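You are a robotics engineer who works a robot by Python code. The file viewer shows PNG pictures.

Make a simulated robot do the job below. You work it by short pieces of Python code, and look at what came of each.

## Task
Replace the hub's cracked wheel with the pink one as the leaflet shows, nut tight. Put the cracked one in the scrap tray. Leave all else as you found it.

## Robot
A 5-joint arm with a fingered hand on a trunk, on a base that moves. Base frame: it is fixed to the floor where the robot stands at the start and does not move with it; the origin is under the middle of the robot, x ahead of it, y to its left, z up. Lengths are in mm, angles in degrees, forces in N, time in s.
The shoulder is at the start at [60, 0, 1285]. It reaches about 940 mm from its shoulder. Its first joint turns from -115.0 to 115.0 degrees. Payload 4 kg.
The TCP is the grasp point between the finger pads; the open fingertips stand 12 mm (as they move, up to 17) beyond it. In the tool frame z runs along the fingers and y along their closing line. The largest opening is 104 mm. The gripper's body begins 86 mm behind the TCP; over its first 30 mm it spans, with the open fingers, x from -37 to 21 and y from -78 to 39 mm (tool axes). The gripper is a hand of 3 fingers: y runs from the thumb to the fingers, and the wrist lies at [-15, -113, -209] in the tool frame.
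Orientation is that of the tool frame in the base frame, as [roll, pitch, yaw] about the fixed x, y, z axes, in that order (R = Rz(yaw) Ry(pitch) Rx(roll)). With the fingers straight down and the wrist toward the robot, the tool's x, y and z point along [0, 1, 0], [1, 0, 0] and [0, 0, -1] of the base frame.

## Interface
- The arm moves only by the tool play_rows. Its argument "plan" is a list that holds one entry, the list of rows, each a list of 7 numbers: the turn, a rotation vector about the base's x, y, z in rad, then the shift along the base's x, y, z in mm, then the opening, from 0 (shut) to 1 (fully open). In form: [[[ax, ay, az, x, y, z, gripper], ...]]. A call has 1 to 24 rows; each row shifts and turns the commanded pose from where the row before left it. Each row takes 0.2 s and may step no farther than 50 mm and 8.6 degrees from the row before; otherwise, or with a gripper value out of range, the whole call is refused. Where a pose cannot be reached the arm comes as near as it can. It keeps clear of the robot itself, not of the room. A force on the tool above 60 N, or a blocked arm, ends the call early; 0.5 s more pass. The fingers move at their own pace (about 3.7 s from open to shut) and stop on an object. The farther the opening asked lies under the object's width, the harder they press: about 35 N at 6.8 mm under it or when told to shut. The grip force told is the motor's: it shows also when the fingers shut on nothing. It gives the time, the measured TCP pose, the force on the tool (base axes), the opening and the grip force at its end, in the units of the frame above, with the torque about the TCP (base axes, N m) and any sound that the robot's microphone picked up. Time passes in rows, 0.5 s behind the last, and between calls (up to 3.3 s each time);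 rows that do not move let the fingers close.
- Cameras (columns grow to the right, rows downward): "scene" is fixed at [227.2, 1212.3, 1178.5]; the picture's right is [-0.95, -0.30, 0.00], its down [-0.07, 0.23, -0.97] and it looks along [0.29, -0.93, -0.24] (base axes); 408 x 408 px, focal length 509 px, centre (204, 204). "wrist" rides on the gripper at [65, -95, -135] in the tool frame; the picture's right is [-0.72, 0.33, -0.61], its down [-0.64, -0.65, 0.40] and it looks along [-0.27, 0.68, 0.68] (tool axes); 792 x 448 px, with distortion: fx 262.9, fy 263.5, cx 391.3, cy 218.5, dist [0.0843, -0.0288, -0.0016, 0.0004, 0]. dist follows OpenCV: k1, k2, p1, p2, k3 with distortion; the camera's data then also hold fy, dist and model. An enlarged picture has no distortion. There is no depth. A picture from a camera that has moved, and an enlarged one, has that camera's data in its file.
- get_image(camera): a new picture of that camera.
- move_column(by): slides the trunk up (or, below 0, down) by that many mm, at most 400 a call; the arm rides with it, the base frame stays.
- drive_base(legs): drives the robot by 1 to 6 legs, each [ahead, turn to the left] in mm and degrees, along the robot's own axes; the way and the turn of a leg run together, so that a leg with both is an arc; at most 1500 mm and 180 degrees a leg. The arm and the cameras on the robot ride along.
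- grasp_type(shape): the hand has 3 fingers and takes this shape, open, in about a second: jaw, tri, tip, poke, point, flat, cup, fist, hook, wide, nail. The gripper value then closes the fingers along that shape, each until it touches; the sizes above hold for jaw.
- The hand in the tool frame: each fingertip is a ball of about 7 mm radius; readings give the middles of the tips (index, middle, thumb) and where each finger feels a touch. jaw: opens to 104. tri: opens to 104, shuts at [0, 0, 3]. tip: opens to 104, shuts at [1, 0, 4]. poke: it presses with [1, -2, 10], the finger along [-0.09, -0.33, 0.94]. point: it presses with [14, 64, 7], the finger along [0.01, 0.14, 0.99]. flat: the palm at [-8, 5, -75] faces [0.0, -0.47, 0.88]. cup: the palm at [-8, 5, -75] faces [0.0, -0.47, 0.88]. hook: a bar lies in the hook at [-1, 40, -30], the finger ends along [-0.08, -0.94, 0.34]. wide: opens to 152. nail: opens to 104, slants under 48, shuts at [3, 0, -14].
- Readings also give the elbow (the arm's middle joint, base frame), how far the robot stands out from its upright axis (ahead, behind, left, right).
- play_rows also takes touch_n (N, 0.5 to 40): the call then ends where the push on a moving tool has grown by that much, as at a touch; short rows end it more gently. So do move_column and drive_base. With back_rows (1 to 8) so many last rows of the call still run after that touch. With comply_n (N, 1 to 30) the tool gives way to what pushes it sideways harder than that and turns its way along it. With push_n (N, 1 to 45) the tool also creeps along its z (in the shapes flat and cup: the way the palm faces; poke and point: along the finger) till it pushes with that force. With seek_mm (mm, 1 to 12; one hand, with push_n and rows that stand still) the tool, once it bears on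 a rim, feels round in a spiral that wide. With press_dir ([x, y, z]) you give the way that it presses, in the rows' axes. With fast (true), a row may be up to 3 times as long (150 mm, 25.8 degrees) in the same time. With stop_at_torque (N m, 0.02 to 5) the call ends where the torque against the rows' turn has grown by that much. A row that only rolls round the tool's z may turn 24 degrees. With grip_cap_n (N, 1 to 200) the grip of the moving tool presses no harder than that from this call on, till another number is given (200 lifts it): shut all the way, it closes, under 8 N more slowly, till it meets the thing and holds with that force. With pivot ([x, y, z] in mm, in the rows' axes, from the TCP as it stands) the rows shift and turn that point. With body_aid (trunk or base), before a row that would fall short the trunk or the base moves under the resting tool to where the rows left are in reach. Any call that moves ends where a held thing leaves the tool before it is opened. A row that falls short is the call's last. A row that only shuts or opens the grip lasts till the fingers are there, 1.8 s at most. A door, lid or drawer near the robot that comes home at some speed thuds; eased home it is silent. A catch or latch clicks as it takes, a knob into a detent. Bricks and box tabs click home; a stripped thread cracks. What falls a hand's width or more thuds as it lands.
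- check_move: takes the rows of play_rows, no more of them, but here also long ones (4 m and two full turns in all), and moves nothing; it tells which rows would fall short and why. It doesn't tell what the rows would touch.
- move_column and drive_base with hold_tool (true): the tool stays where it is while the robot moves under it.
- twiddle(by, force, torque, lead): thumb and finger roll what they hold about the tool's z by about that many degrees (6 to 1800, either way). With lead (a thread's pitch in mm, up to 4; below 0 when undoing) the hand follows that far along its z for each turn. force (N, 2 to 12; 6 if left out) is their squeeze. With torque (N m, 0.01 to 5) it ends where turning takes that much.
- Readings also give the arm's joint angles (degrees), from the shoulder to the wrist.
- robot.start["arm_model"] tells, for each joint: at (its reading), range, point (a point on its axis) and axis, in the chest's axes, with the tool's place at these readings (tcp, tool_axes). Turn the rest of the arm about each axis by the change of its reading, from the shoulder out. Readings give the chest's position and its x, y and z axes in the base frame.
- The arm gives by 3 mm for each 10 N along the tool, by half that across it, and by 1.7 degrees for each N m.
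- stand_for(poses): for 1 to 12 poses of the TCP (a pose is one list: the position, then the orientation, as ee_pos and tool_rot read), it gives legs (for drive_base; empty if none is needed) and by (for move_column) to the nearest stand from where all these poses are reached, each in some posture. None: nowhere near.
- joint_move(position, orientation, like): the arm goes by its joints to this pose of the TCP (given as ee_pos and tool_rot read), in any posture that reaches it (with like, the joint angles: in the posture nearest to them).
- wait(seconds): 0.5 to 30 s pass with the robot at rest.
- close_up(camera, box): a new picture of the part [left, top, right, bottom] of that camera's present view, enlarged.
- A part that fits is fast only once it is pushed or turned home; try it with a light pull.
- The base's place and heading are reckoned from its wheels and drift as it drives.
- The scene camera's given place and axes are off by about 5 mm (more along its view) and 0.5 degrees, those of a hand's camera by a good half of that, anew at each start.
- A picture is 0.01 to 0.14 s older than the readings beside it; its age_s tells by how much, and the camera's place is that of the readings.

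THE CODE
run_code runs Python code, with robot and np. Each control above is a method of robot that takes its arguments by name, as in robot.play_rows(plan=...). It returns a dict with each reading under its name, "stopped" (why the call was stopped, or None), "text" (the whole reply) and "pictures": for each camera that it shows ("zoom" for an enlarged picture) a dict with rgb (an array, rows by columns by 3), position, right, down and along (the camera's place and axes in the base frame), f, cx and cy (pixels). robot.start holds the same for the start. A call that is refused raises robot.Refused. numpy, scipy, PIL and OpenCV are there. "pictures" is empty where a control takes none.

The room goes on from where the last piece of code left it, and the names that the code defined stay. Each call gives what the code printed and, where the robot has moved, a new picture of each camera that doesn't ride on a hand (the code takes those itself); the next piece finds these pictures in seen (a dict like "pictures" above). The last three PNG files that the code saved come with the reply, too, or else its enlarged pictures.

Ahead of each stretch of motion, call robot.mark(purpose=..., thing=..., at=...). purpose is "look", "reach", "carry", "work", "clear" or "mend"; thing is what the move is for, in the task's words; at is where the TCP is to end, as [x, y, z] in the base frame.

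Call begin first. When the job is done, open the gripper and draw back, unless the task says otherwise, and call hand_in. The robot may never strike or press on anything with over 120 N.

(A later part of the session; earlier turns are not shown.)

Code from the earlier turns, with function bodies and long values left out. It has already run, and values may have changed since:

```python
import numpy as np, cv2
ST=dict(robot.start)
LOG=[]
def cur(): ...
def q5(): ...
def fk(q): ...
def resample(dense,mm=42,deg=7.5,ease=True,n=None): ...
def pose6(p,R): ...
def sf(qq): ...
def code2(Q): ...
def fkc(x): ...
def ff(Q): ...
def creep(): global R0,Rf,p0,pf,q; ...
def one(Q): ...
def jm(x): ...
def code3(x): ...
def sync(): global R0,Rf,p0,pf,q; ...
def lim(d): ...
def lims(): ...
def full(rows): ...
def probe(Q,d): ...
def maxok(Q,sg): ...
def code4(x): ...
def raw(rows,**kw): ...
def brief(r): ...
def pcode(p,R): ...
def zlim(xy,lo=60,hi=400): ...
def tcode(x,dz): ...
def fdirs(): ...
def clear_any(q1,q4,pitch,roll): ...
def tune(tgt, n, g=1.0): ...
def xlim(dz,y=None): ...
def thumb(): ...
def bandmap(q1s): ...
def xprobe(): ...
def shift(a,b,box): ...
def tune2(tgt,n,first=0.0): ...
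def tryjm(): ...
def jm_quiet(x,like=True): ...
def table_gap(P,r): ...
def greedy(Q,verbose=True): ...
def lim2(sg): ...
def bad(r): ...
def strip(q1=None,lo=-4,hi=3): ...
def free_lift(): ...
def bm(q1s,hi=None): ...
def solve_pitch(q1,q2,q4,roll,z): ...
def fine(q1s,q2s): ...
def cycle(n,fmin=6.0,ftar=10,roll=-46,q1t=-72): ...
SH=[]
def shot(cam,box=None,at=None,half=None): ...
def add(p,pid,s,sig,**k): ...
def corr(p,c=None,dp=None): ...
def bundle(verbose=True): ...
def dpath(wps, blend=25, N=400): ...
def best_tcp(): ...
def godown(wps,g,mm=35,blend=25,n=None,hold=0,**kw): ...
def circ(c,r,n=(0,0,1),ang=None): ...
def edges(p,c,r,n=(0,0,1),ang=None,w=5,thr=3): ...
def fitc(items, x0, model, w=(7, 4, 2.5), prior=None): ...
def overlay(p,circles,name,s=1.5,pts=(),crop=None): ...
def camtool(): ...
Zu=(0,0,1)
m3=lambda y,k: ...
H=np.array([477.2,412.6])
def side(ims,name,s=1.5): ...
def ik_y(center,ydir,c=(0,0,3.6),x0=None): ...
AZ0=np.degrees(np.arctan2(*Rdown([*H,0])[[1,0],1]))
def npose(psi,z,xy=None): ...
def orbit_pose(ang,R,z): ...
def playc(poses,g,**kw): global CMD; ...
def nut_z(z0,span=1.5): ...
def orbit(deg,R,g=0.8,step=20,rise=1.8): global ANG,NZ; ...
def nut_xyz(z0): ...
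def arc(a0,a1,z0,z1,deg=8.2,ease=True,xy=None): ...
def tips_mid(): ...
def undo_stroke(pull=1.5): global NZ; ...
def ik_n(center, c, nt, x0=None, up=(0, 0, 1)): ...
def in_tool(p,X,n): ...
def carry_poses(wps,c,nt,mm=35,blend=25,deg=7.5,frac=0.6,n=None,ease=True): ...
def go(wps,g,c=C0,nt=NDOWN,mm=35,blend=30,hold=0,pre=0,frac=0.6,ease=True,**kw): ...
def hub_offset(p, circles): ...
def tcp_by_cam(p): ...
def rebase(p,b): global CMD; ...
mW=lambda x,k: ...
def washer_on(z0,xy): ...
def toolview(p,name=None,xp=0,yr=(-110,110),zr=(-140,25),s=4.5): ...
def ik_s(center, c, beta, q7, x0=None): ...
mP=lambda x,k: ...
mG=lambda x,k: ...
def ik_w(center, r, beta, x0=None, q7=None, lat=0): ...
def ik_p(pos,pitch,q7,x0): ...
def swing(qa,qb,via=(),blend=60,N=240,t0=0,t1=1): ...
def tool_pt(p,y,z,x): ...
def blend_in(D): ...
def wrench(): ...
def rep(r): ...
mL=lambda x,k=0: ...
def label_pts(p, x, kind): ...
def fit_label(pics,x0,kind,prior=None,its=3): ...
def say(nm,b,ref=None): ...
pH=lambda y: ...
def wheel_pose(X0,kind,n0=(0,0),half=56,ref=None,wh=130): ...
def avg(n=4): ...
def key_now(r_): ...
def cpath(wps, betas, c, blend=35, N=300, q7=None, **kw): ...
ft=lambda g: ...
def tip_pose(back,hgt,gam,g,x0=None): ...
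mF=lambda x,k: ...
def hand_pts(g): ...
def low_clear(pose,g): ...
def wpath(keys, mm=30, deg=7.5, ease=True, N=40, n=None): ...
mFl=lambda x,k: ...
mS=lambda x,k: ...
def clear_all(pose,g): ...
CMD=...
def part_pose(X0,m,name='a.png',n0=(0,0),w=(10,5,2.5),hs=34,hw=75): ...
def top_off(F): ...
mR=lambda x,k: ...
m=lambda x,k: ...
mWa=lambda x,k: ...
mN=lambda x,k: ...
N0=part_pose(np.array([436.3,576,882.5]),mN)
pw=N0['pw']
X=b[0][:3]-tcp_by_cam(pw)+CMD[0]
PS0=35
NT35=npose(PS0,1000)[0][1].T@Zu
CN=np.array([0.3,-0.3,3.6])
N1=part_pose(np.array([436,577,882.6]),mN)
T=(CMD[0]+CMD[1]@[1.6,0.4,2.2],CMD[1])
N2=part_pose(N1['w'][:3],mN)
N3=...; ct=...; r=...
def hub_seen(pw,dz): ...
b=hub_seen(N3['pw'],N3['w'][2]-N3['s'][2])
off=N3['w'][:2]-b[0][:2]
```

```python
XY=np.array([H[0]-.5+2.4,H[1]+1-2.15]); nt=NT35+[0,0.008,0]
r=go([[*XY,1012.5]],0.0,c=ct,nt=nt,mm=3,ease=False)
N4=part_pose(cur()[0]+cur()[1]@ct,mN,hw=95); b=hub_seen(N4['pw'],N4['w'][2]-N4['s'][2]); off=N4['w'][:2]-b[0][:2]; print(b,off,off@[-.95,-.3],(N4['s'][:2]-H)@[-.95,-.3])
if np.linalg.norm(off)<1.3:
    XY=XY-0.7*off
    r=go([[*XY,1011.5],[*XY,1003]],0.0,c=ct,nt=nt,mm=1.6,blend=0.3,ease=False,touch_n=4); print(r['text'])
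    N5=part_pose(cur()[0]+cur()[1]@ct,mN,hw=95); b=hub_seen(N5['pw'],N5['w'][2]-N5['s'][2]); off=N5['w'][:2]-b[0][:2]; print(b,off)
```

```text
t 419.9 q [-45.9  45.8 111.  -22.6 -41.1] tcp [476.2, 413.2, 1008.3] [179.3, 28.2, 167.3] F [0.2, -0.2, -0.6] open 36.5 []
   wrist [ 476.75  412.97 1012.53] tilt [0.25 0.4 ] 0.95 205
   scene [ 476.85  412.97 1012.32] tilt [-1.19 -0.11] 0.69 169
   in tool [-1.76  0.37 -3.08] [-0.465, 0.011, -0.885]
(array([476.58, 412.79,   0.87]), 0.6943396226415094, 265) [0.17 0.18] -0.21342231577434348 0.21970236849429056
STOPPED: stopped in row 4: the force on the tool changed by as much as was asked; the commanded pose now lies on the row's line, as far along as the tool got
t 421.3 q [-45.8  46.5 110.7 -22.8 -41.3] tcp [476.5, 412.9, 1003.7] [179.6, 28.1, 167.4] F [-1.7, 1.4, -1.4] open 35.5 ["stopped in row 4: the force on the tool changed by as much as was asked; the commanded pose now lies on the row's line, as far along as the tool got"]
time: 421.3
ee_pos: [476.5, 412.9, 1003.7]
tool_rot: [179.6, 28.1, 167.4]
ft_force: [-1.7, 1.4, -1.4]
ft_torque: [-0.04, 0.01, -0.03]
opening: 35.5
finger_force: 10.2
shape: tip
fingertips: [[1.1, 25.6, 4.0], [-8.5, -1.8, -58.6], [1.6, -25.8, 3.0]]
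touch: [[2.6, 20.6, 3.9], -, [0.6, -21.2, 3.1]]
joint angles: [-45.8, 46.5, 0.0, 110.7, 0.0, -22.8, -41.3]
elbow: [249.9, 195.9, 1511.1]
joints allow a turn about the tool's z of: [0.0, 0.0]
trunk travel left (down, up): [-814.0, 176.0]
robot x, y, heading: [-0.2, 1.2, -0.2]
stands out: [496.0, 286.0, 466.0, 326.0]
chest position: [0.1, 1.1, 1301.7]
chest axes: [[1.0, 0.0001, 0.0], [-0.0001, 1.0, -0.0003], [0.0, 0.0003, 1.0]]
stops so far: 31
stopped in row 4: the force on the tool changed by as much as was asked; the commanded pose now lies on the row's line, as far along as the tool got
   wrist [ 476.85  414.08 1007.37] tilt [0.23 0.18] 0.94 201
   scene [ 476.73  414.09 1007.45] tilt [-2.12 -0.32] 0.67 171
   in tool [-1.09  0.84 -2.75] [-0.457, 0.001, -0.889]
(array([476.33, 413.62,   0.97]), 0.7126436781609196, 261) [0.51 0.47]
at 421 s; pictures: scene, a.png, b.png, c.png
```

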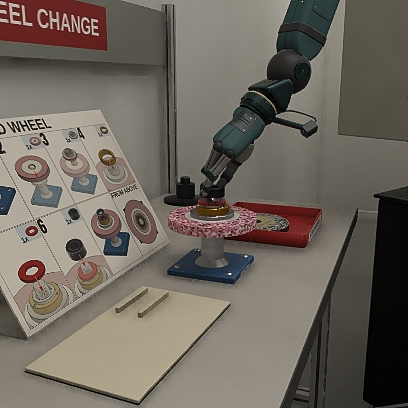

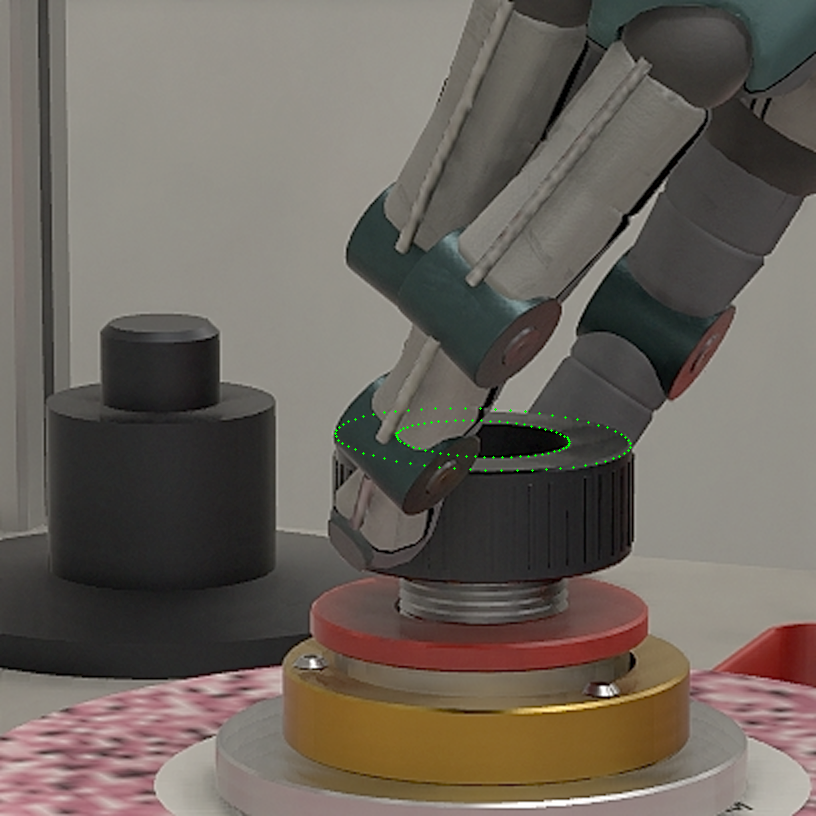

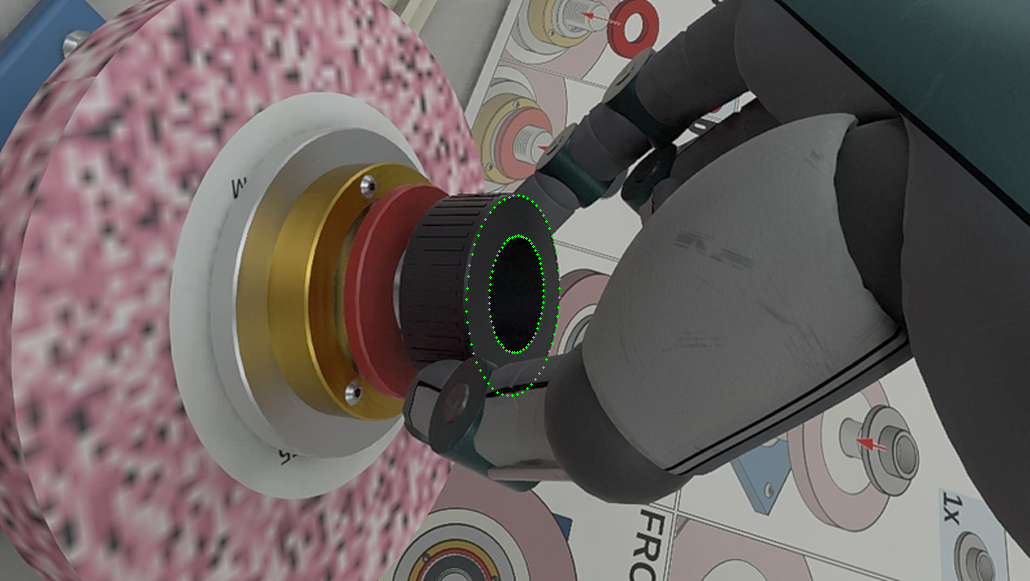

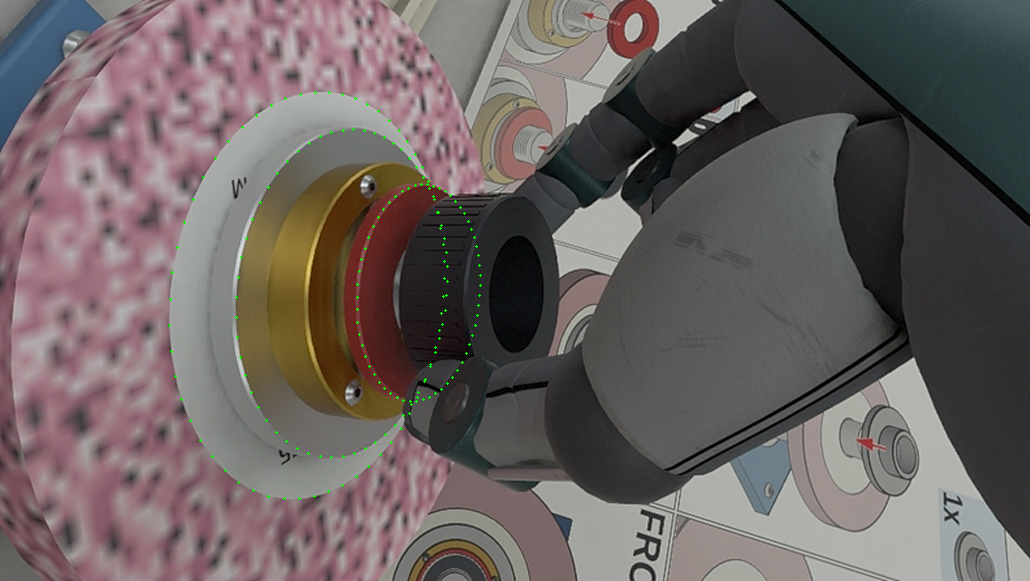

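```python
def psi_now(R=None):
    R=CMD[1] if R is None else R; return np.degrees(np.arctan2(R[1,1],R[0,1]))-AZ0
def stroke(a1,C1,c,deg=7.5,ease=True,n=None,mm=20):
    a0=psi_now(); C0_=CMD[0]+CMD[1]@c; x=q5(); D=[]
    for w in np.linspace(0,1,161):
        a=np.radians(AZ0+a0+(a1-a0)*w); x=ik_y(C0_+(np.array(C1)-C0_)*min(1,1.5*w),[np.cos(a),np.sin(a),0],c=c,x0=x); D.append(fk(x))
    return resample(blend_in(D),mm=mm,deg=deg,ease=ease,n=n)
def nut_state(z0):
    pw=shot('wrist',at=(*H,z0-10),half=95); ps=shot('scene',at=(*H,995),half=34)
    st=[np.array(d) for d in ((0,0,0),(1,0,0),(-1,0,0),(0,1,0),(0,-1,0),(0,0,1.2),(0,0,-1.2))]
    bn=max([fitc([(corr(pw),0,None),(corr(pw),1,None)],np.r_[np.r_[H,z0]+d,0,0],mN,w=(8,4,2.5)) for d in st],key=lambda t:t[1]*t[2])
    m=lambda x,k:((H[0],H[1],x[0]),21.0,Zu)
    bb=max([fitc([(corr(ps),0,np.arange(75,140,1.5))],[z0-16+d],m,w=(4,2.5)) for d in np.arange(-1.5,1.6,.5)],key=lambda t:t[1]*t[2])
    print('   nut (wrist)',bn[0][:3].round(2),'tilt',np.degrees(bn[0][3:5]).round(2),round(bn[1],2),'| scene top',nut_z(z0)[:2],'bottom %.2f'%bb[0][0],round(bb[1],2))
    side([ps],'a.png',2); overlay(corr(pw),[mN(bn[0],0),mN(bn[0],1)],'b.png',1.2); return bn[0],ps,pw
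CN2=np.array([1.4,0.2,3.5]); C=CMD[0]+CMD[1]@CN2; print(C,psi_now())
C=C+[-0.4,0.3,-1.2]
robot.mark(purpose='work',thing='nut',at=[477,413,995])
r=playc(stroke(20,C,CN2,deg=6,ease=False),0.0,stop_at_torque=0.35); rep(r)
ns=nut_state(1006.8)
if not bad(r) and np.abs(ns[0][3:5]).max()<0.035:
    r=playc(stroke(-40,C-[0,0,0.3],CN2),0.0,stop_at_torque=0.35); rep(r); ns=nut_state(1006.5)
```

```text
[476.95 413.03 999.95] 34.30705129934306
t 422.4 q [-44.7  46.4 106.8 -13.1 -23.6] tcp [476.8, 412.7, 1003.2] beta -75.1 | F(h,l,z) [-1.7  0.3  1.2] mean None M [-0.02 -0.03  0.06] | open 35.0 grip 10.2 None
   tips [[1.1, 25.6, 4.0], [-8.5, -1.8, -58.6], [-0.1, -26.8, 3.3]] touch [[1.3, 21.6, 3.2], None, [0.0, -21.0, 3.6]] []
   nut (wrist) [ 477.15  413.37 1008.17] tilt [0.58 0.15] 0.94 | scene top (1006.79, 0.99) bottom 990.91 0.85
t 425.2 q [-40.8  49.1 115.4 -34.   49.8] tcp [478.2, 408.6, 1002.1] beta -54.4 | F(h,l,z) [0.3 1.5 2.5] mean None M [-0.   -0.03  0.05] | open 34.4 grip 9.5 None
   tips [[1.5, 24.1, 3.9], [-8.5, -1.8, -58.6], [1.3, -26.7, 2.4]] touch [[1.1, 20.5, 4.0], None, [0.2, -20.7, 3.6]] []
   nut (wrist) [ 475.22  410.92 1006.4 ] tilt [0.79 0.35] 0.85 | scene top (1006.55, 0.93) bottom 990.67 0.78
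at 425 s; pictures: scene, a.png, b.png
```

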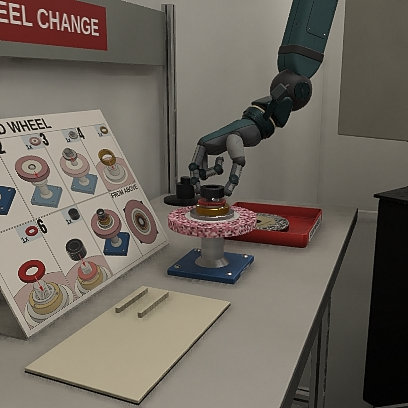

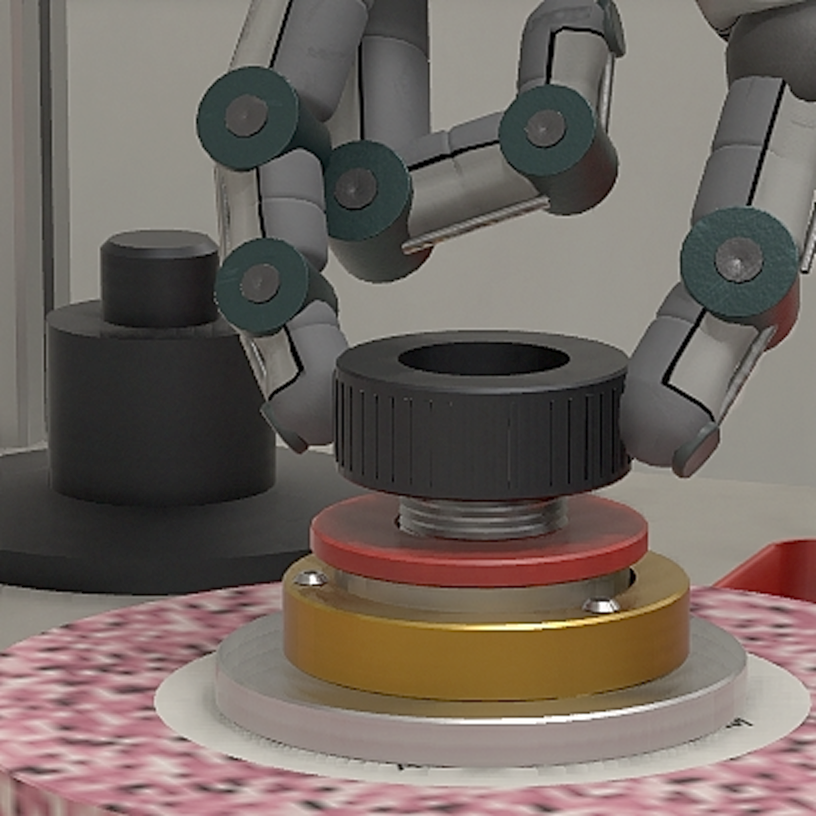

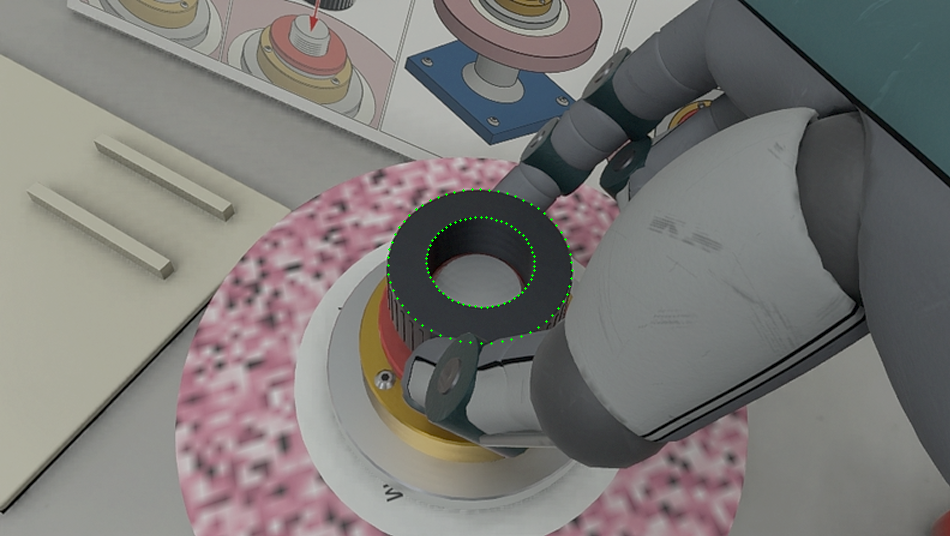

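```python
t=tcp_by_cam(ns[2])-(ns[0][:3]-[H[0]+.3,H[1]+.3,1006.55]); print('rebase',t-CMD[0]); CMD=(CMD[0]+0.7*(t-CMD[0]),CMD[1])
NZ=1006.55; ANG=0
T=orbit_pose(-10,34,NZ-7.3); qb=ik_n(T[0],[0,0,0],[0,0,-1],x0=[-43,48,105,-10,0]); qa=q5()
D=blend_in([fk(x) for x in swing(qa,qb,N=200)]); P=[CMD]+resample(D,mm=20,deg=7.5); print(len(P))
r=playc(P,[0.47]+list(np.minimum(0.8,0.47+0.055*np.arange(1,len(P))))); brief(r); print(ST['fingertips'],r.get('touch'))
ANG=-10
a=np.arange(1,25)*-20.; Rr=np.interp(-a,[0,80],[34,21.5])
r=playc([orbit_pose(ANG+x,R_,NZ-7.3+1.2*x/360) for x,R_ in zip(a,Rr)],0.8); ANG-=480; rep(r)
z=nut_z(NZ-1.4,span=2); print(z[:2],z[0]-NZ); NZ=z[0]; side([z[2]],'a.png',2)
```

```text
rebase [ 1.74  0.13 -0.01]
10
t 428.4 q [-42.6  45.  109.2 -11.5   0.2] tcp [468.9, 397.2, 1003.6] [179.5, -0.1, 132.3] F [0.4, 0.4, 1.3] open 84.2 []
[[0.4, 49.6, 3.8], [-9.2, -4.0, -47.4], [0.1, -50.2, 3.2]] None
t 433.7 q [-41.3  41.6 118.9 -18.    0.3] tcp [442.6, 355.1, 999.3] beta -89.5 | F(h,l,z) [-2.7 -2.8  1.1] mean None M [ 0.01 -0.05 -0.18] | open 83.2 grip 0.1 None
   tips [[-0.5, 42.1, 4.1], [-9.2, -4.0, -47.4], [0.1, -50.2, 3.2]] touch [[6.6, 47.6, -5.2], None, None] []
(1005.59, 0.9) -0.9599999999999227
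at 434 s; pictures: scene, a.png
```

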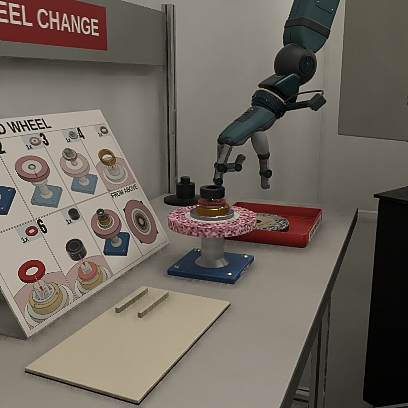

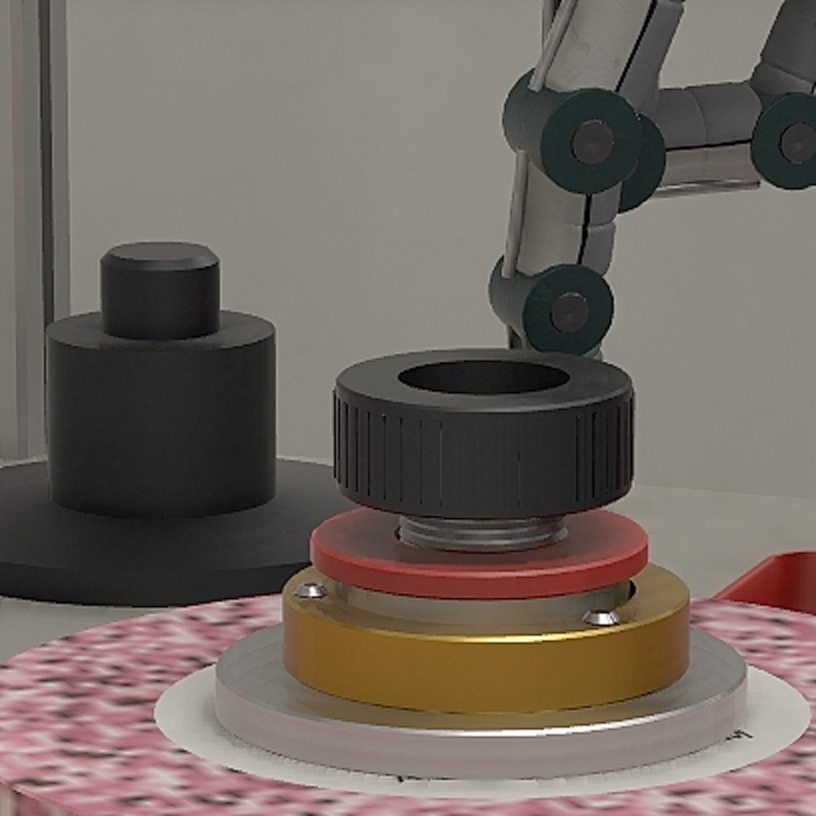

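```python
for i in range(3):
    z0=NZ; p=orbit(-480,21.5,rise=1.2)
    if ST['stopped'] or z0-NZ<0.5 or NZ<1000.3: break
side([p],'a.png',2); print(ANG,NZ)
```

```text
t 439.0 F [-6.3, 0.1, -1.1] tip [2.7, 50.0, 3.6] touch [[-1.8, 53.3, 5.0], None, None] None | nut (1003.93, 0.85) rise -1.66
t 444.3 F [2.6, 3.6, 0.0] tip [-0.8, 52.0, 2.8] touch [[1.4, 46.6, -4.2], None, None] None | nut (1002.48, 0.93) rise -1.45
t 449.6 F [1.1, -4.6, 0.4] tip [-0.7, 42.9, 4.5] touch [[6.2, 48.5, -5.8], None, None] None | nut (1000.94, 0.91) rise -1.54
-1930 1000.94
at 450 s; pictures: scene, a.png
```

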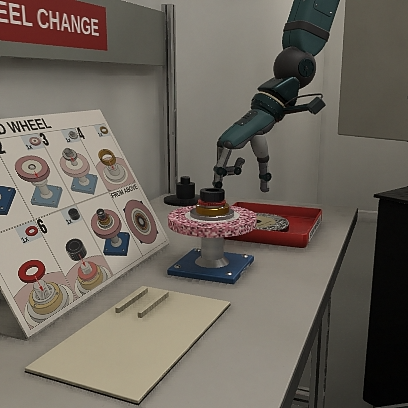

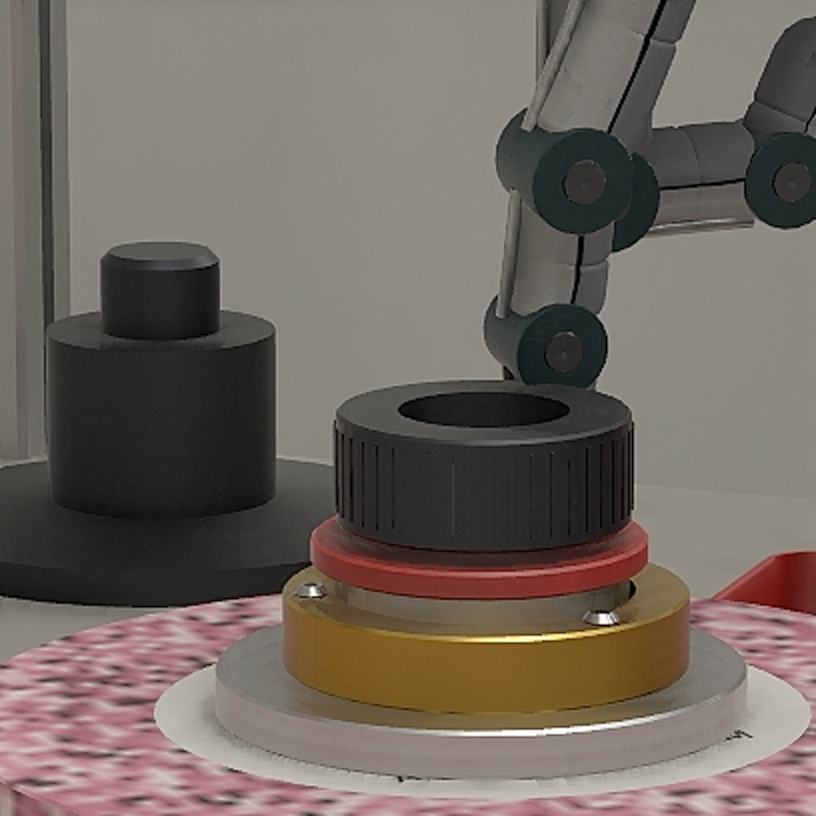

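```python
p=orbit(-400,21.5,rise=1.2)
if not ST['stopped']: p=orbit(-160,21.5,rise=1.2)
side([p],'a.png',2); print(ANG,ANG%360,NZ)
for l in LOG:
    if 204<l.get('time',0)<=213: print(l['text'])
```

```text
t 454.1 F [-1.6, -3.7, 0.6] tip [0.5, 45.6, 5.0] touch [[4.3, 51.5, 4.6], None, None] None | nut (999.68, 0.93) rise -1.26
t 456.2 F [0.7, 3.6, 0.9] tip [0.7, 51.9, 3.5] touch [[-2.5, 47.9, 0.2], None, None] None | nut (999.44, 0.88) rise -0.24
-2490 30 999.44
time: 205.0
ee_pos: [475.7, 411.0, 995.0]
tool_rot: [179.8, 0.0, 133.2]
ft_force: [-0.4, 0.1, -0.8]
ft_torque: [-0.03, -0.01, -0.01]
opening: 53.3
finger_force: 0.1
shape: tip
fingertips: [[0.9, 34.2, 4.9], [-10.0, -4.5, -47.0], [0.5, -35.5, 3.3]]
joint angles: [-43.1, 47.8, 0.0, 105.2, 0.0, -10.2, 0.1]
elbow: [262.8, 189.8, 1502.7]
joints allow a turn about the tool's z of: [0.0, 0.0]
trunk travel left (down, up): [-816.0, 174.0]
robot x, y, heading: [-0.2, 1.2, -0.2]
stands out: [522.0, 286.0, 456.0, 326.0]
chest position: [1.0, 0.2, 1302.0]
chest axes: [[1.0, 0.0, 0.0], [0.0, 1.0, -0.0003], [0.0, 0.0003, 1.0]]
stops so far: 31
time: 207.3
ee_pos: [476.2, 411.3, 995.0]
tool_rot: [179.7, 0.0, 133.2]
ft_force: [2.6, 0.5, -0.1]
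mean force: [1.04, 0.88, -0.07]
ft_torque: [-0.01, -0.05, -0.02]
opening: 35.6
finger_force: 12.0
shape: tip
fingertips: [[0.3, 25.7, 4.1], [-9.4, -3.9, -57.1], [0.0, -25.4, 3.3]]
touch: [[0.1, 21.6, 3.8], -, [-0.3, -19.1, 2.8]]
joint angles: [-43.1, 47.9, 0.0, 105.1, 0.0, -10.2, 0.1]
elbow: [262.8, 189.8, 1502.7]
trunk travel left (down, up): [-816.0, 174.0]
robot x, y, heading: [-0.2, 1.2, -0.2]
stands out: [522.0, 286.0, 453.0, 326.0]
chest position: [1.2, 0.3, 1302.0]
chest axes: [[1.0, 0.0, -0.0002], [0.0, 1.0, -0.0003], [0.0002, 0.0003, 1.0]]
stops so far: 31
fingers rolled: 0.0
strokes: 0
stopped: the wrist has no room to roll
time: 210.0
ee_pos: [477.9, 410.9, 995.0]
tool_rot: [-179.6, 14.1, 152.7]
ft_force: [-1.5, 0.7, 0.9]
mean force: [-1.14, 1.02, 0.31]
ft_torque: [-0.06, 0.11, -0.39]
opening: 30.6
finger_force: 30.6
shape: tip
fingertips: [[-0.4, 26.1, 3.9], [-9.3, -1.3, -58.8], [5.7, -23.3, 2.8]]
touch: [[0.3, 21.0, 3.6], -, [3.5, -18.4, 2.3]]
joint angles: [-44.4, 47.8, 0.0, 105.6, 0.0, -12.2, -22.8]
elbow: [258.9, 196.6, 1503.2]
joints allow a turn about the tool's z of: [0.0, 0.0]
trunk travel left (down, up): [-816.0, 174.0]
robot x, y, heading: [-0.2, 1.2, -0.2]
stands out: [506.0, 286.0, 463.0, 326.0]
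chest position: [0.9, 0.4, 1302.0]
chest axes: [[1.0, 0.0002, 0.0001], [-0.0002, 1.0, -0.0004], [-0.0001, 0.0004, 1.0]]
stops so far: 31
time: 212.4
ee_pos: [476.3, 412.9, 994.2]
tool_rot: [180.0, 36.8, 175.2]
ft_force: [2.1, 2.5, 0.2]
mean force: [1.03, 2.58, 0.14]
ft_torque: [0.16, 0.07, 0.03]
opening: 29.8
finger_force: 30.4
shape: tip
fingertips: [[1.0, 22.8, 4.0], [-9.3, -1.3, -58.8], [-4.0, -24.2, 2.7]]
touch: [[-0.6, 19.5, 3.4], -, [-3.8, -20.7, 2.3]]
joint angles: [-46.6, 49.1, 0.0, 112.9, 0.0, -32.3, -51.2]
elbow: [250.7, 205.2, 1495.8]
joints allow a turn about the tool's z of: [0.0, 0.0]
trunk travel left (down, up): [-816.0, 174.0]
robot x, y, heading: [-0.2, 1.2, -0.2]
stands out: [491.0, 286.0, 464.0, 326.0]
chest position: [1.3, 0.6, 1302.1]
chest axes: [[1.0, 0.0002, -0.0003], [-0.0002, 1.0, -0.0006], [0.0003, 0.0006, 1.0]]
stops so far: 31
at 456 s; pictures: scene, a.png
```

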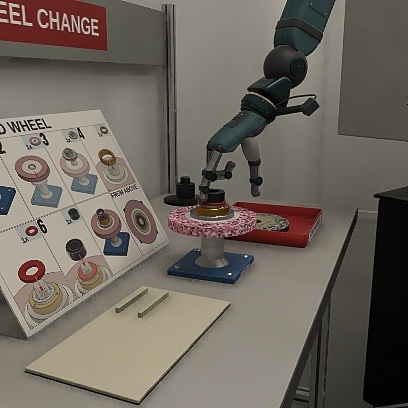

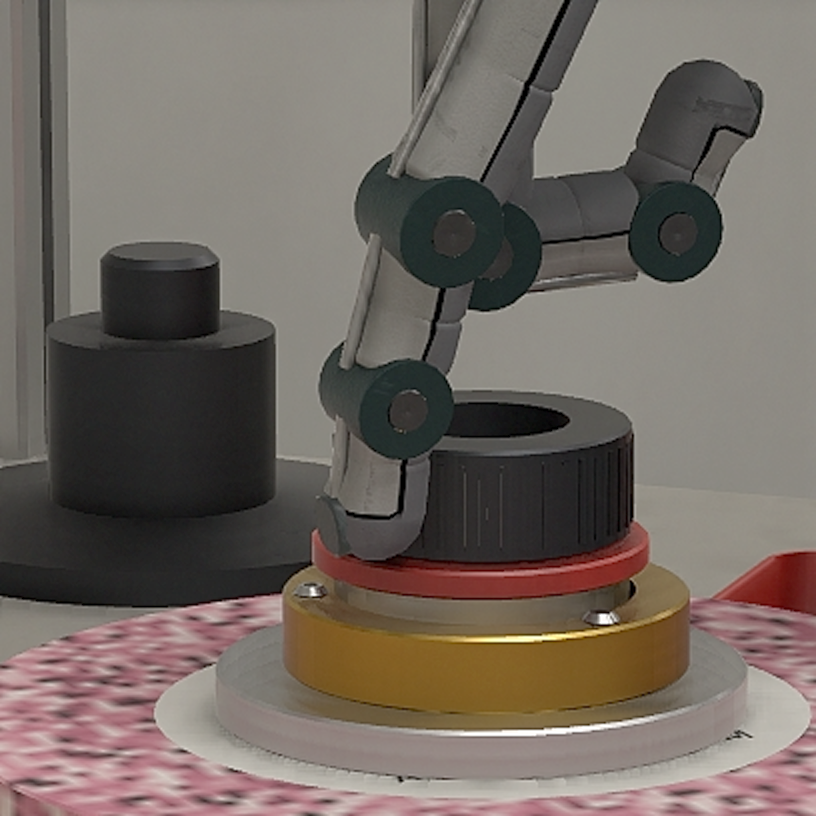

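```python
x=q5(); D=[]
for w in np.linspace(0,1,161):
    a=np.radians(AZ0+35*w); at=np.radians(AZ0+30+5*w); Rr=21.5+11.3*min(1,3*w)
    x=ik_y([H[0]+Rr*np.cos(at),H[1]+Rr*np.sin(at),992.5],[np.cos(a),np.sin(a),0],c=[-0.3+1.0*w,48.3-15.7*w,3.6],x0=x); D.append(fk(x))
P=resample(blend_in(D),mm=20,deg=7.3); n=len(P)
r=playc(P,list(np.interp(np.arange(n),[0,n-1],[0.78,0.48]))); brief(r); print(r.get('touch'),ST['fingertips'])
ns=nut_state(999.44); NUT_A=ns
c_in=ns[2]['R'].T@(ns[0][:3]-[0,0,7.2]-tcp_by_cam(ns[2])); print(c_in)
```

```text
t 458.3 q [-46.   48.  110.5 -24.  -42. ] tcp [474.4, 410.9, 992.3] [-179.9, 28.4, 168.3] F [0.3, 0.2, -0.1] open 51.1 []
None [[0.0, 32.1, 4.0], [-8.9, -3.0, -47.2], [-0.2, -33.1, 2.4]]
   nut (wrist) [ 476.06  413.62 1001.1 ] tilt [0.2 0.6] 0.88 | scene top (999.44, 0.82) bottom 982.53 0.95
[-1.21  1.92  0.  ]
at 458 s; pictures: scene, a.png, b.png
```

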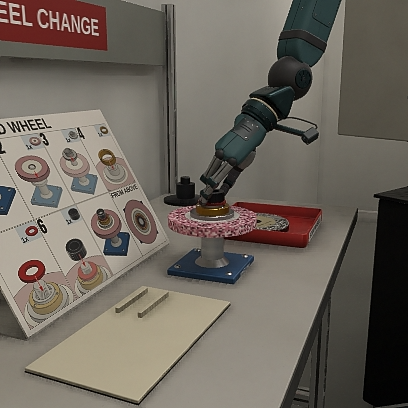

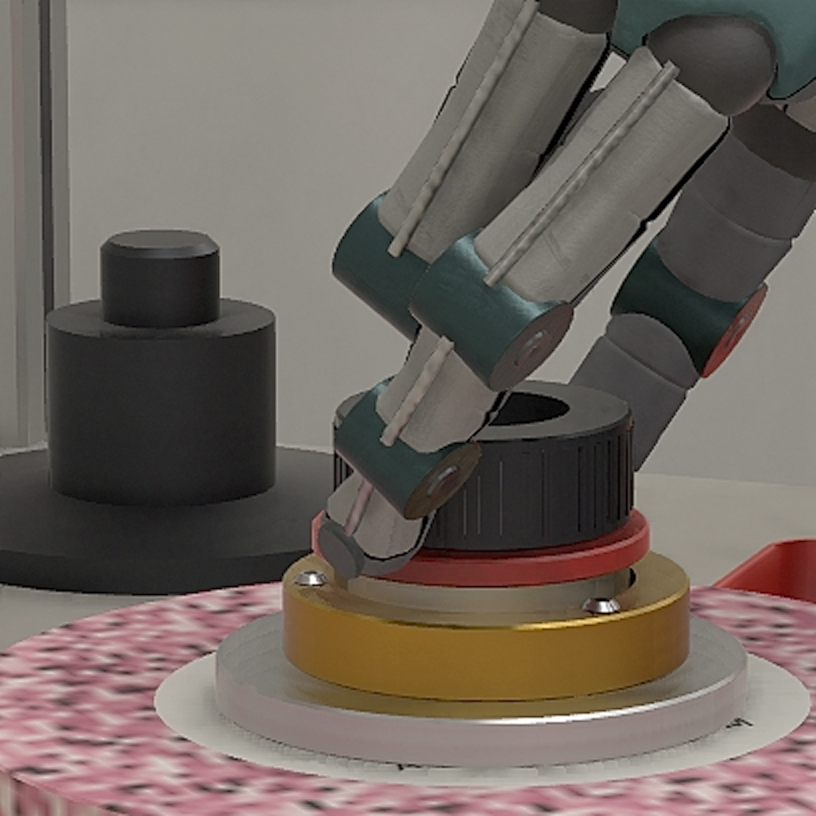

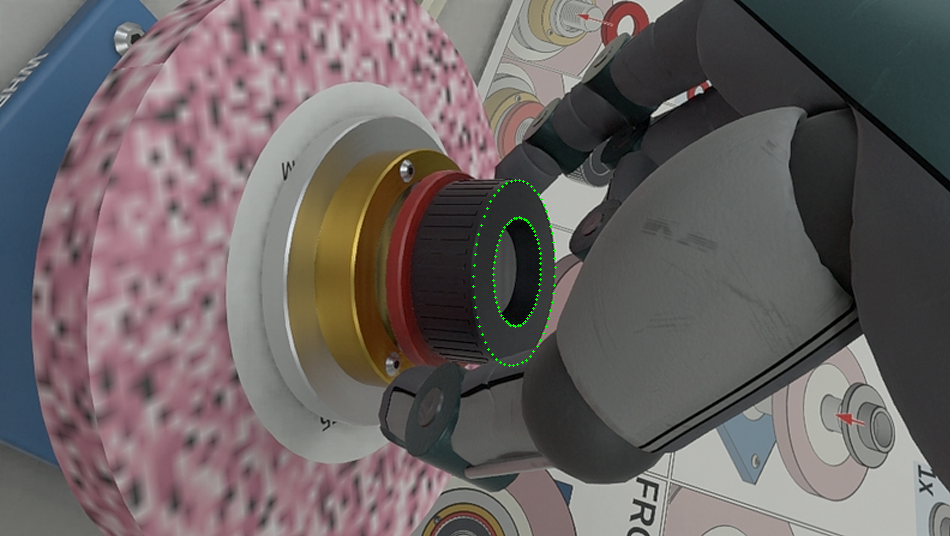

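```python
T=(CMD[0]+CMD[1]@[-1.9,1.9,-2.9],CMD[1]); print(CMD[0],T[0])
r=playc([T,T,T,T],[0.47,0.44,0.0,0.0],grip_cap_n=32); rep(r)
ns=nut_state(999.44); c_in=ns[2]['R'].T@(ns[0][:3]-[0,0,7.2]-tcp_by_cam(ns[2])); print(c_in); NUT_B=ns
if r.get('touch') and r['touch'][0] and r['touch'][2]:
    CN2=np.array([0.6,0,3.4]); C=CMD[0]+CMD[1]@CN2; CT_=C.copy()
    r=playc(stroke(-40,C,CN2,deg=4.6,ease=False),0.0,stop_at_torque=0.6); print(r['text']); print(psi_now(cur()[1]))
    ns=nut_state(999.35); NUT_C=ns
```

```text
[476.17 413.02 996.  ] [476.84 414.82 999.45]
t 460.3 q [-46.   47.7 110.2 -23.2 -41.9] tcp [477.2, 412.5, 996.1] beta -61.6 | F(h,l,z) [-0.5 -1.  -0.5] mean [-0.1 -0.5 -0.1] M [-0.06  0.01  0.09] | open 31.8 grip 32.2 None
   tips [[-1.0, 23.6, 2.8], [-8.6, -2.9, -54.6], [-0.6, -25.4, 3.0]] touch [[-0.6, 19.9, 4.2], None, [-0.3, -21.0, 3.1]] []
   nut (wrist) [476.34 413.66 999.88] tilt [-0.15  0.35] 0.84 | scene top (999.46, 0.76) bottom 984.00 0.91
[0.58 0.24 3.83]
STOPPED: stopped in row 18: the held thing left the tool; the commanded pose is now the measured one
time: 466.7
ee_pos: [487.2, 420.8, 996.6]
tool_rot: [179.3, -21.8, 105.8]
ft_force: [9.2, 7.1, -0.1]
ft_torque: [0.01, -0.02, 0.0]
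opening: 15.7
finger_force: 3.0
shape: tip
fingertips: [[0.9, 11.1, 2.8], [-8.0, -1.9, -61.2], [9.2, 9.1, -7.3]]
touch: [[1.9, 9.0, 1.1], -, -]
joint angles: [-41.5, 48.7, 0.0, 108.3, 0.0, -19.9, 33.1]
elbow: [268.0, 183.6, 1497.4]
joints allow a turn about the tool's z of: [0.0, 0.0]
trunk travel left (down, up): [-814.0, 176.0]
robot x, y, heading: [-0.3, 1.2, -0.2]
stands out: [541.0, 286.0, 440.0, 326.0]
chest position: [0.8, 2.0, 1300.6]
chest axes: [[1.0, -0.0003, -0.0013], [0.0003, 1.0, -0.0016], [0.0013, 0.0016, 1.0]]
stops so far: 31
stopped in row 18: the held thing left the tool; the commanded pose is now the measured one
-27.741324470595075
   nut (wrist) [ 475.04  412.97 1000.2 ] tilt [ 5.62 -1.25] 0.62 | scene top (999.36, 0.88) bottom 982.51 1.0
at 467 s; pictures: scene, a.png, b.png
```

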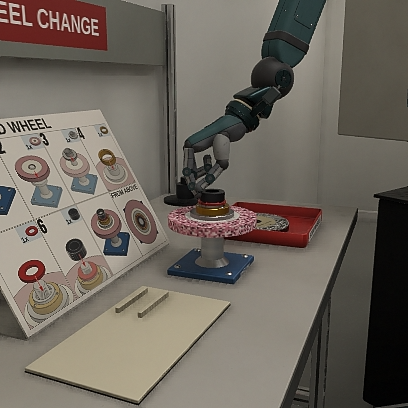

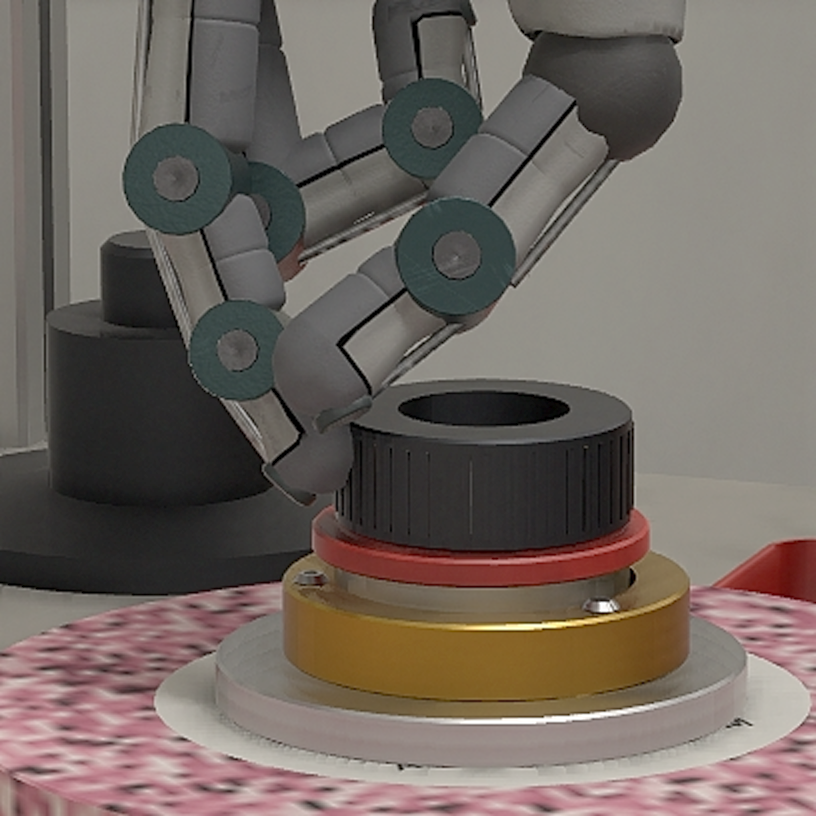

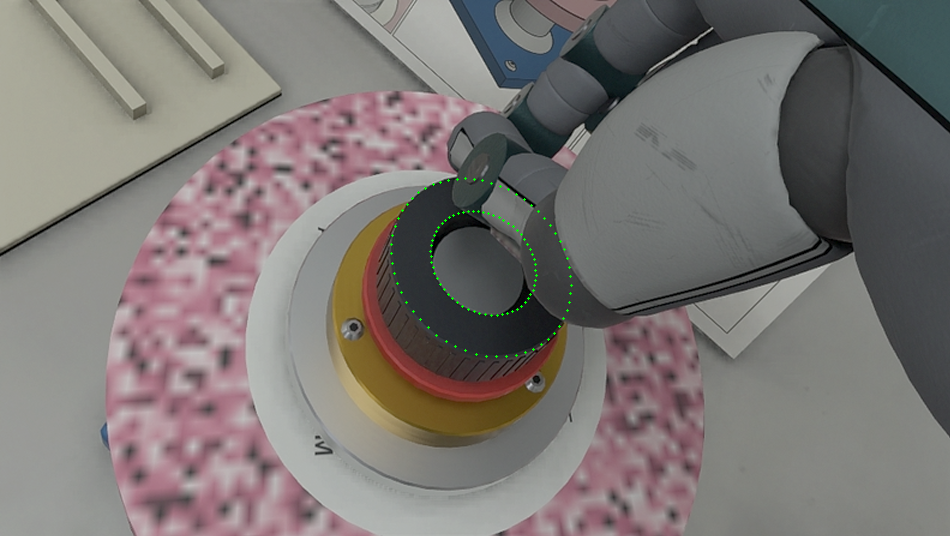

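```python
robot.mark(purpose='mend',thing='nut',at=[477,413,1018])
p,R=CMD; yh=R[:,1]
T1=(p+yh*5+[0,0,5],R); T2=(p+yh*5+[0,0,16],R)
keep=CMD; CMD=T2; P=stroke(22,[H[0],H[1]+1,1014],CN2,deg=7.3); CMD=keep
P=[T1,T2]+P; gs=[0.15,0.15]+list(np.minimum(0.5,0.2+0.055*np.arange(len(P)-2)))
r=playc(P,gs); rep(r)
ns=nut_state(999.35); NUT_D=ns; c_in=ns[2]['R'].T@(ns[0][:3]-[0,0,8]-tcp_by_cam(ns[2])); print(c_in)
def ztop(p,ang):
    c=corr(p); m=lambda x,k:((H[0]+0.2,H[1]-0.1,x[0]),(12.17,20.73)[k],Zu)
    return [round(float(fitc([(c,k,a)],[999.4],m,w=(3,2.5,2.5))[0][0]),3) for k,a in ((0,None),(0,np.arange(200,330,1.)),(1,np.arange(200,330,1.)))]
for i in (1,4,7,8,10,12,13,15): print(i,SH[i]['tcp'],SH[i]['q'][4],ztop(SH[i],None))
for k in range(3): print('now',ztop(shot('scene',at=(*H,997+3*k),half=34),None))
print('before',ztop(NUT_A[1],None),ztop(NUT_B[1],None),'after',ztop(NUT_C[1],None))
side([SH[7],SH[-3]],'c.png',2)
```

```text
t 469.4 q [-45.   43.7 108.4 -11.9 -26. ] tcp [473.0, 409.3, 1017.8] beta -73.7 | F(h,l,z) [ 0.5  0.  -0.2] mean None M [-0.   -0.04  0.04] | open 50.2 grip 0.1 None
   tips [[-0.3, 32.7, 4.2], [-9.2, -4.7, -46.7], [-0.3, -33.9, 3.1]] touch None []
   nut (wrist) [476.82 412.7  999.68] tilt [ 0.45 -0.5 ] 0.84 | scene top (999.35, 0.93) bottom 982.52 1.0
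[ 5.61  4.89 27.31]
Traceback (most recent call last):
  File "code178", line 12, in <module>
    for i in (1,4,7,8,10,12,13,15): print(i,SH[i]['tcp'],SH[i]['q'][4],ztop(SH[i],None))
                                                                       ~~~~^^^^^^^^^^^^
  File "code178", line 11, in ztop
    return [round(float(fitc([(c,k,a)],[999.4],m,w=(3,2.5,2.5))[0][0]),3) for k,a in ((0,None),(0,np.arange(200,330,1.)),(1,np.arange(200,330,1.)))]
                        ~~~~^^^^^^^^^^^^^^^^^^^^^^^^^^^^^^^^^^^
  File "code94", line 26, in fitc
    s=least_squares(res,x,loss='cauchy',f_scale=0.7); x=s.x
  File "code94", line 25, in res
    return np.concatenate(o+([prior(y)] if prior else []))
           ~~~~~~~~~~~~~~^^^^^^^^^^^^^^^^^^^^^^^^^^^^^^^^^
ValueError: need at least one array to concatenate
at 469 s; pictures: scene, a.png, b.png
```

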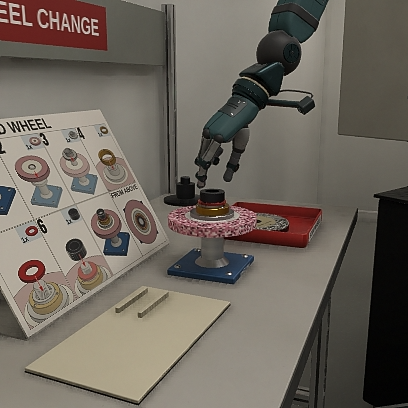

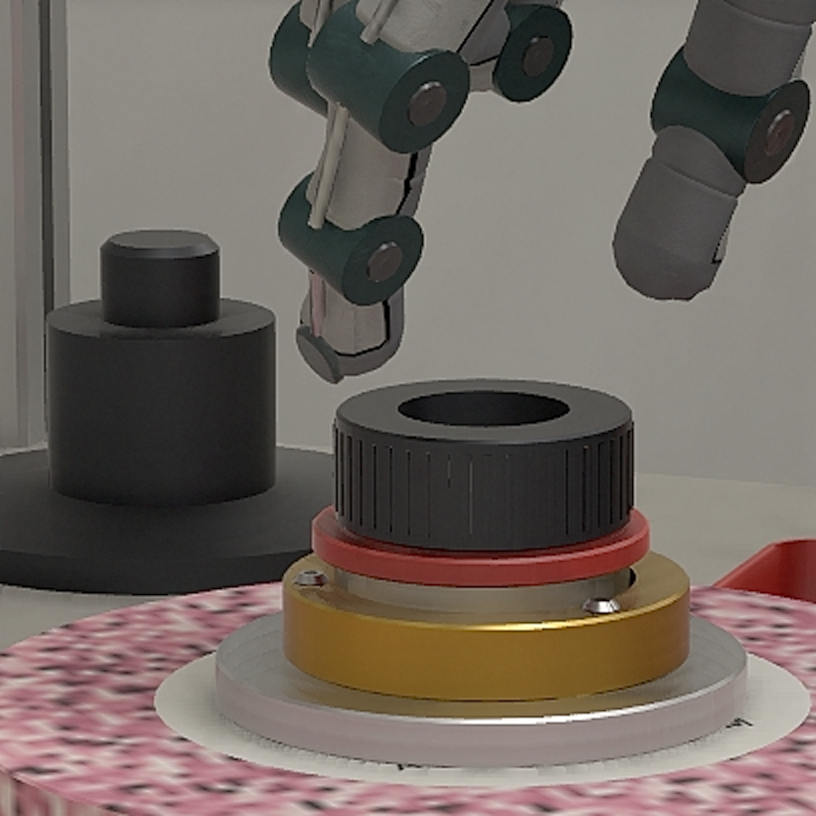

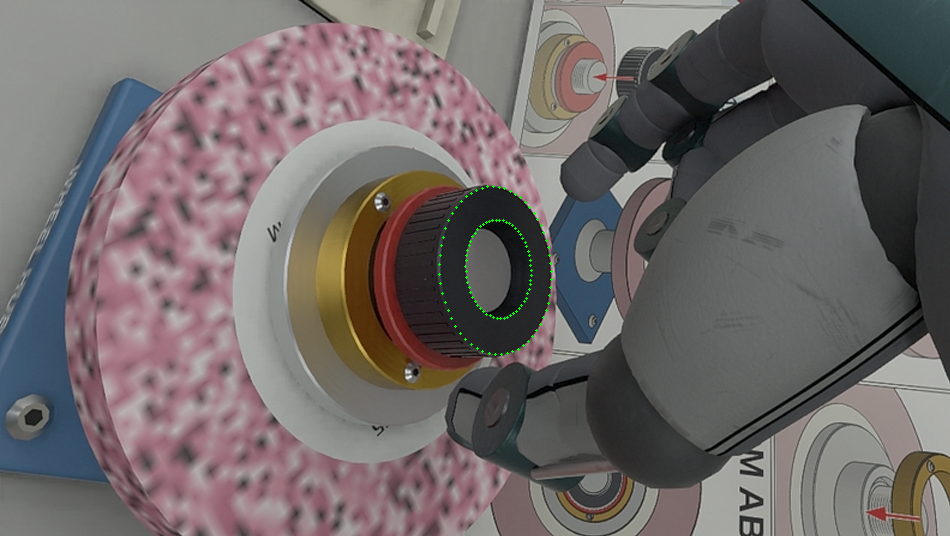

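```python
def ztop(p):
    c=corr(p); m=lambda x,k:((H[0]+0.2,H[1]-0.1,x[0]-(16 if k==2 else 0)),(12.17,20.73,21.0)[k],Zu); o=[]
    for k,a in ((0,np.arange(0,360,1.)),(1,np.arange(200,300,1.)),(2,np.arange(100,170,1.))):
        try: b=fitc([(c,k,a)],[999.3],m,w=(4,2.5,2.5)); o.append((round(float(b[0][0]),3),round(b[1],2),b[2]))
        except Exception: o.append(None)
    return o
for i in (1,4,7,8,10,12,13,15): print(i,SH[i]['tcp'],SH[i]['q'][4],ztop(SH[i]))
for k in range(3): print('now',ztop(shot('scene',at=(*H,991+3*k),half=34)))
print('before',ztop(NUT_A[1]),ztop(NUT_B[1]),'\nafter',ztop(NUT_C[1]))
side([SH[7],SH[-3]],'c.png',2); side([SH[10],SH[13],SH[15]],'d.png',1.4)
```

```text
1 [ 369.3  480.1 1213.4] 0.4 [None, None, None]
4 [ 370.6  478.8 1055.1] 0.3 [None, (999.308, 1.0, 36), (997.984, 1.0, 13)]
7 [ 475.3  415.6 1021. ] 0.0 [(999.343, 0.91, 360), (999.278, 1.0, 100), (998.304, 0.86, 69)]
8 [475.7 411.  995. ] 0.1 [(999.344, 0.91, 360), (999.281, 1.0, 100), (998.304, 0.83, 69)]
10 [476.2 411.3 995. ] 0.1 [(999.345, 0.91, 360), (999.282, 0.94, 100), (998.304, 0.83, 69)]
12 [476.2 411.3 995. ] 0.1 [(999.344, 0.91, 360), (999.277, 0.95, 100), (998.305, 0.82, 68)]
13 [477.9 410.9 995. ] -22.8 [(999.381, 0.89, 360), (999.284, 0.98, 91), (998.304, 0.83, 70)]
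15 [476.3 412.9 994.2] -51.2 [(999.417, 0.53, 198), (999.612, 0.68, 63), (998.296, 0.87, 70)]
now [(999.342, 0.93, 360), (999.278, 1.0, 100), (998.424, 0.91, 70)]
now [(999.341, 0.91, 360), (999.277, 1.0, 100), (998.416, 0.91, 70)]
now [(999.342, 0.93, 360), (999.277, 1.0, 100), (998.421, 0.91, 70)]
before [(999.426, 0.81, 227), (999.428, 0.92, 75), (998.42, 0.91, 70)] [(999.459, 0.75, 272), (999.348, 0.84, 77), (998.429, 0.91, 70)] 
after [(999.354, 0.89, 360), (999.28, 1.0, 100), (998.418, 0.91, 68)]
at 469 s; pictures: c.png, d.png
```

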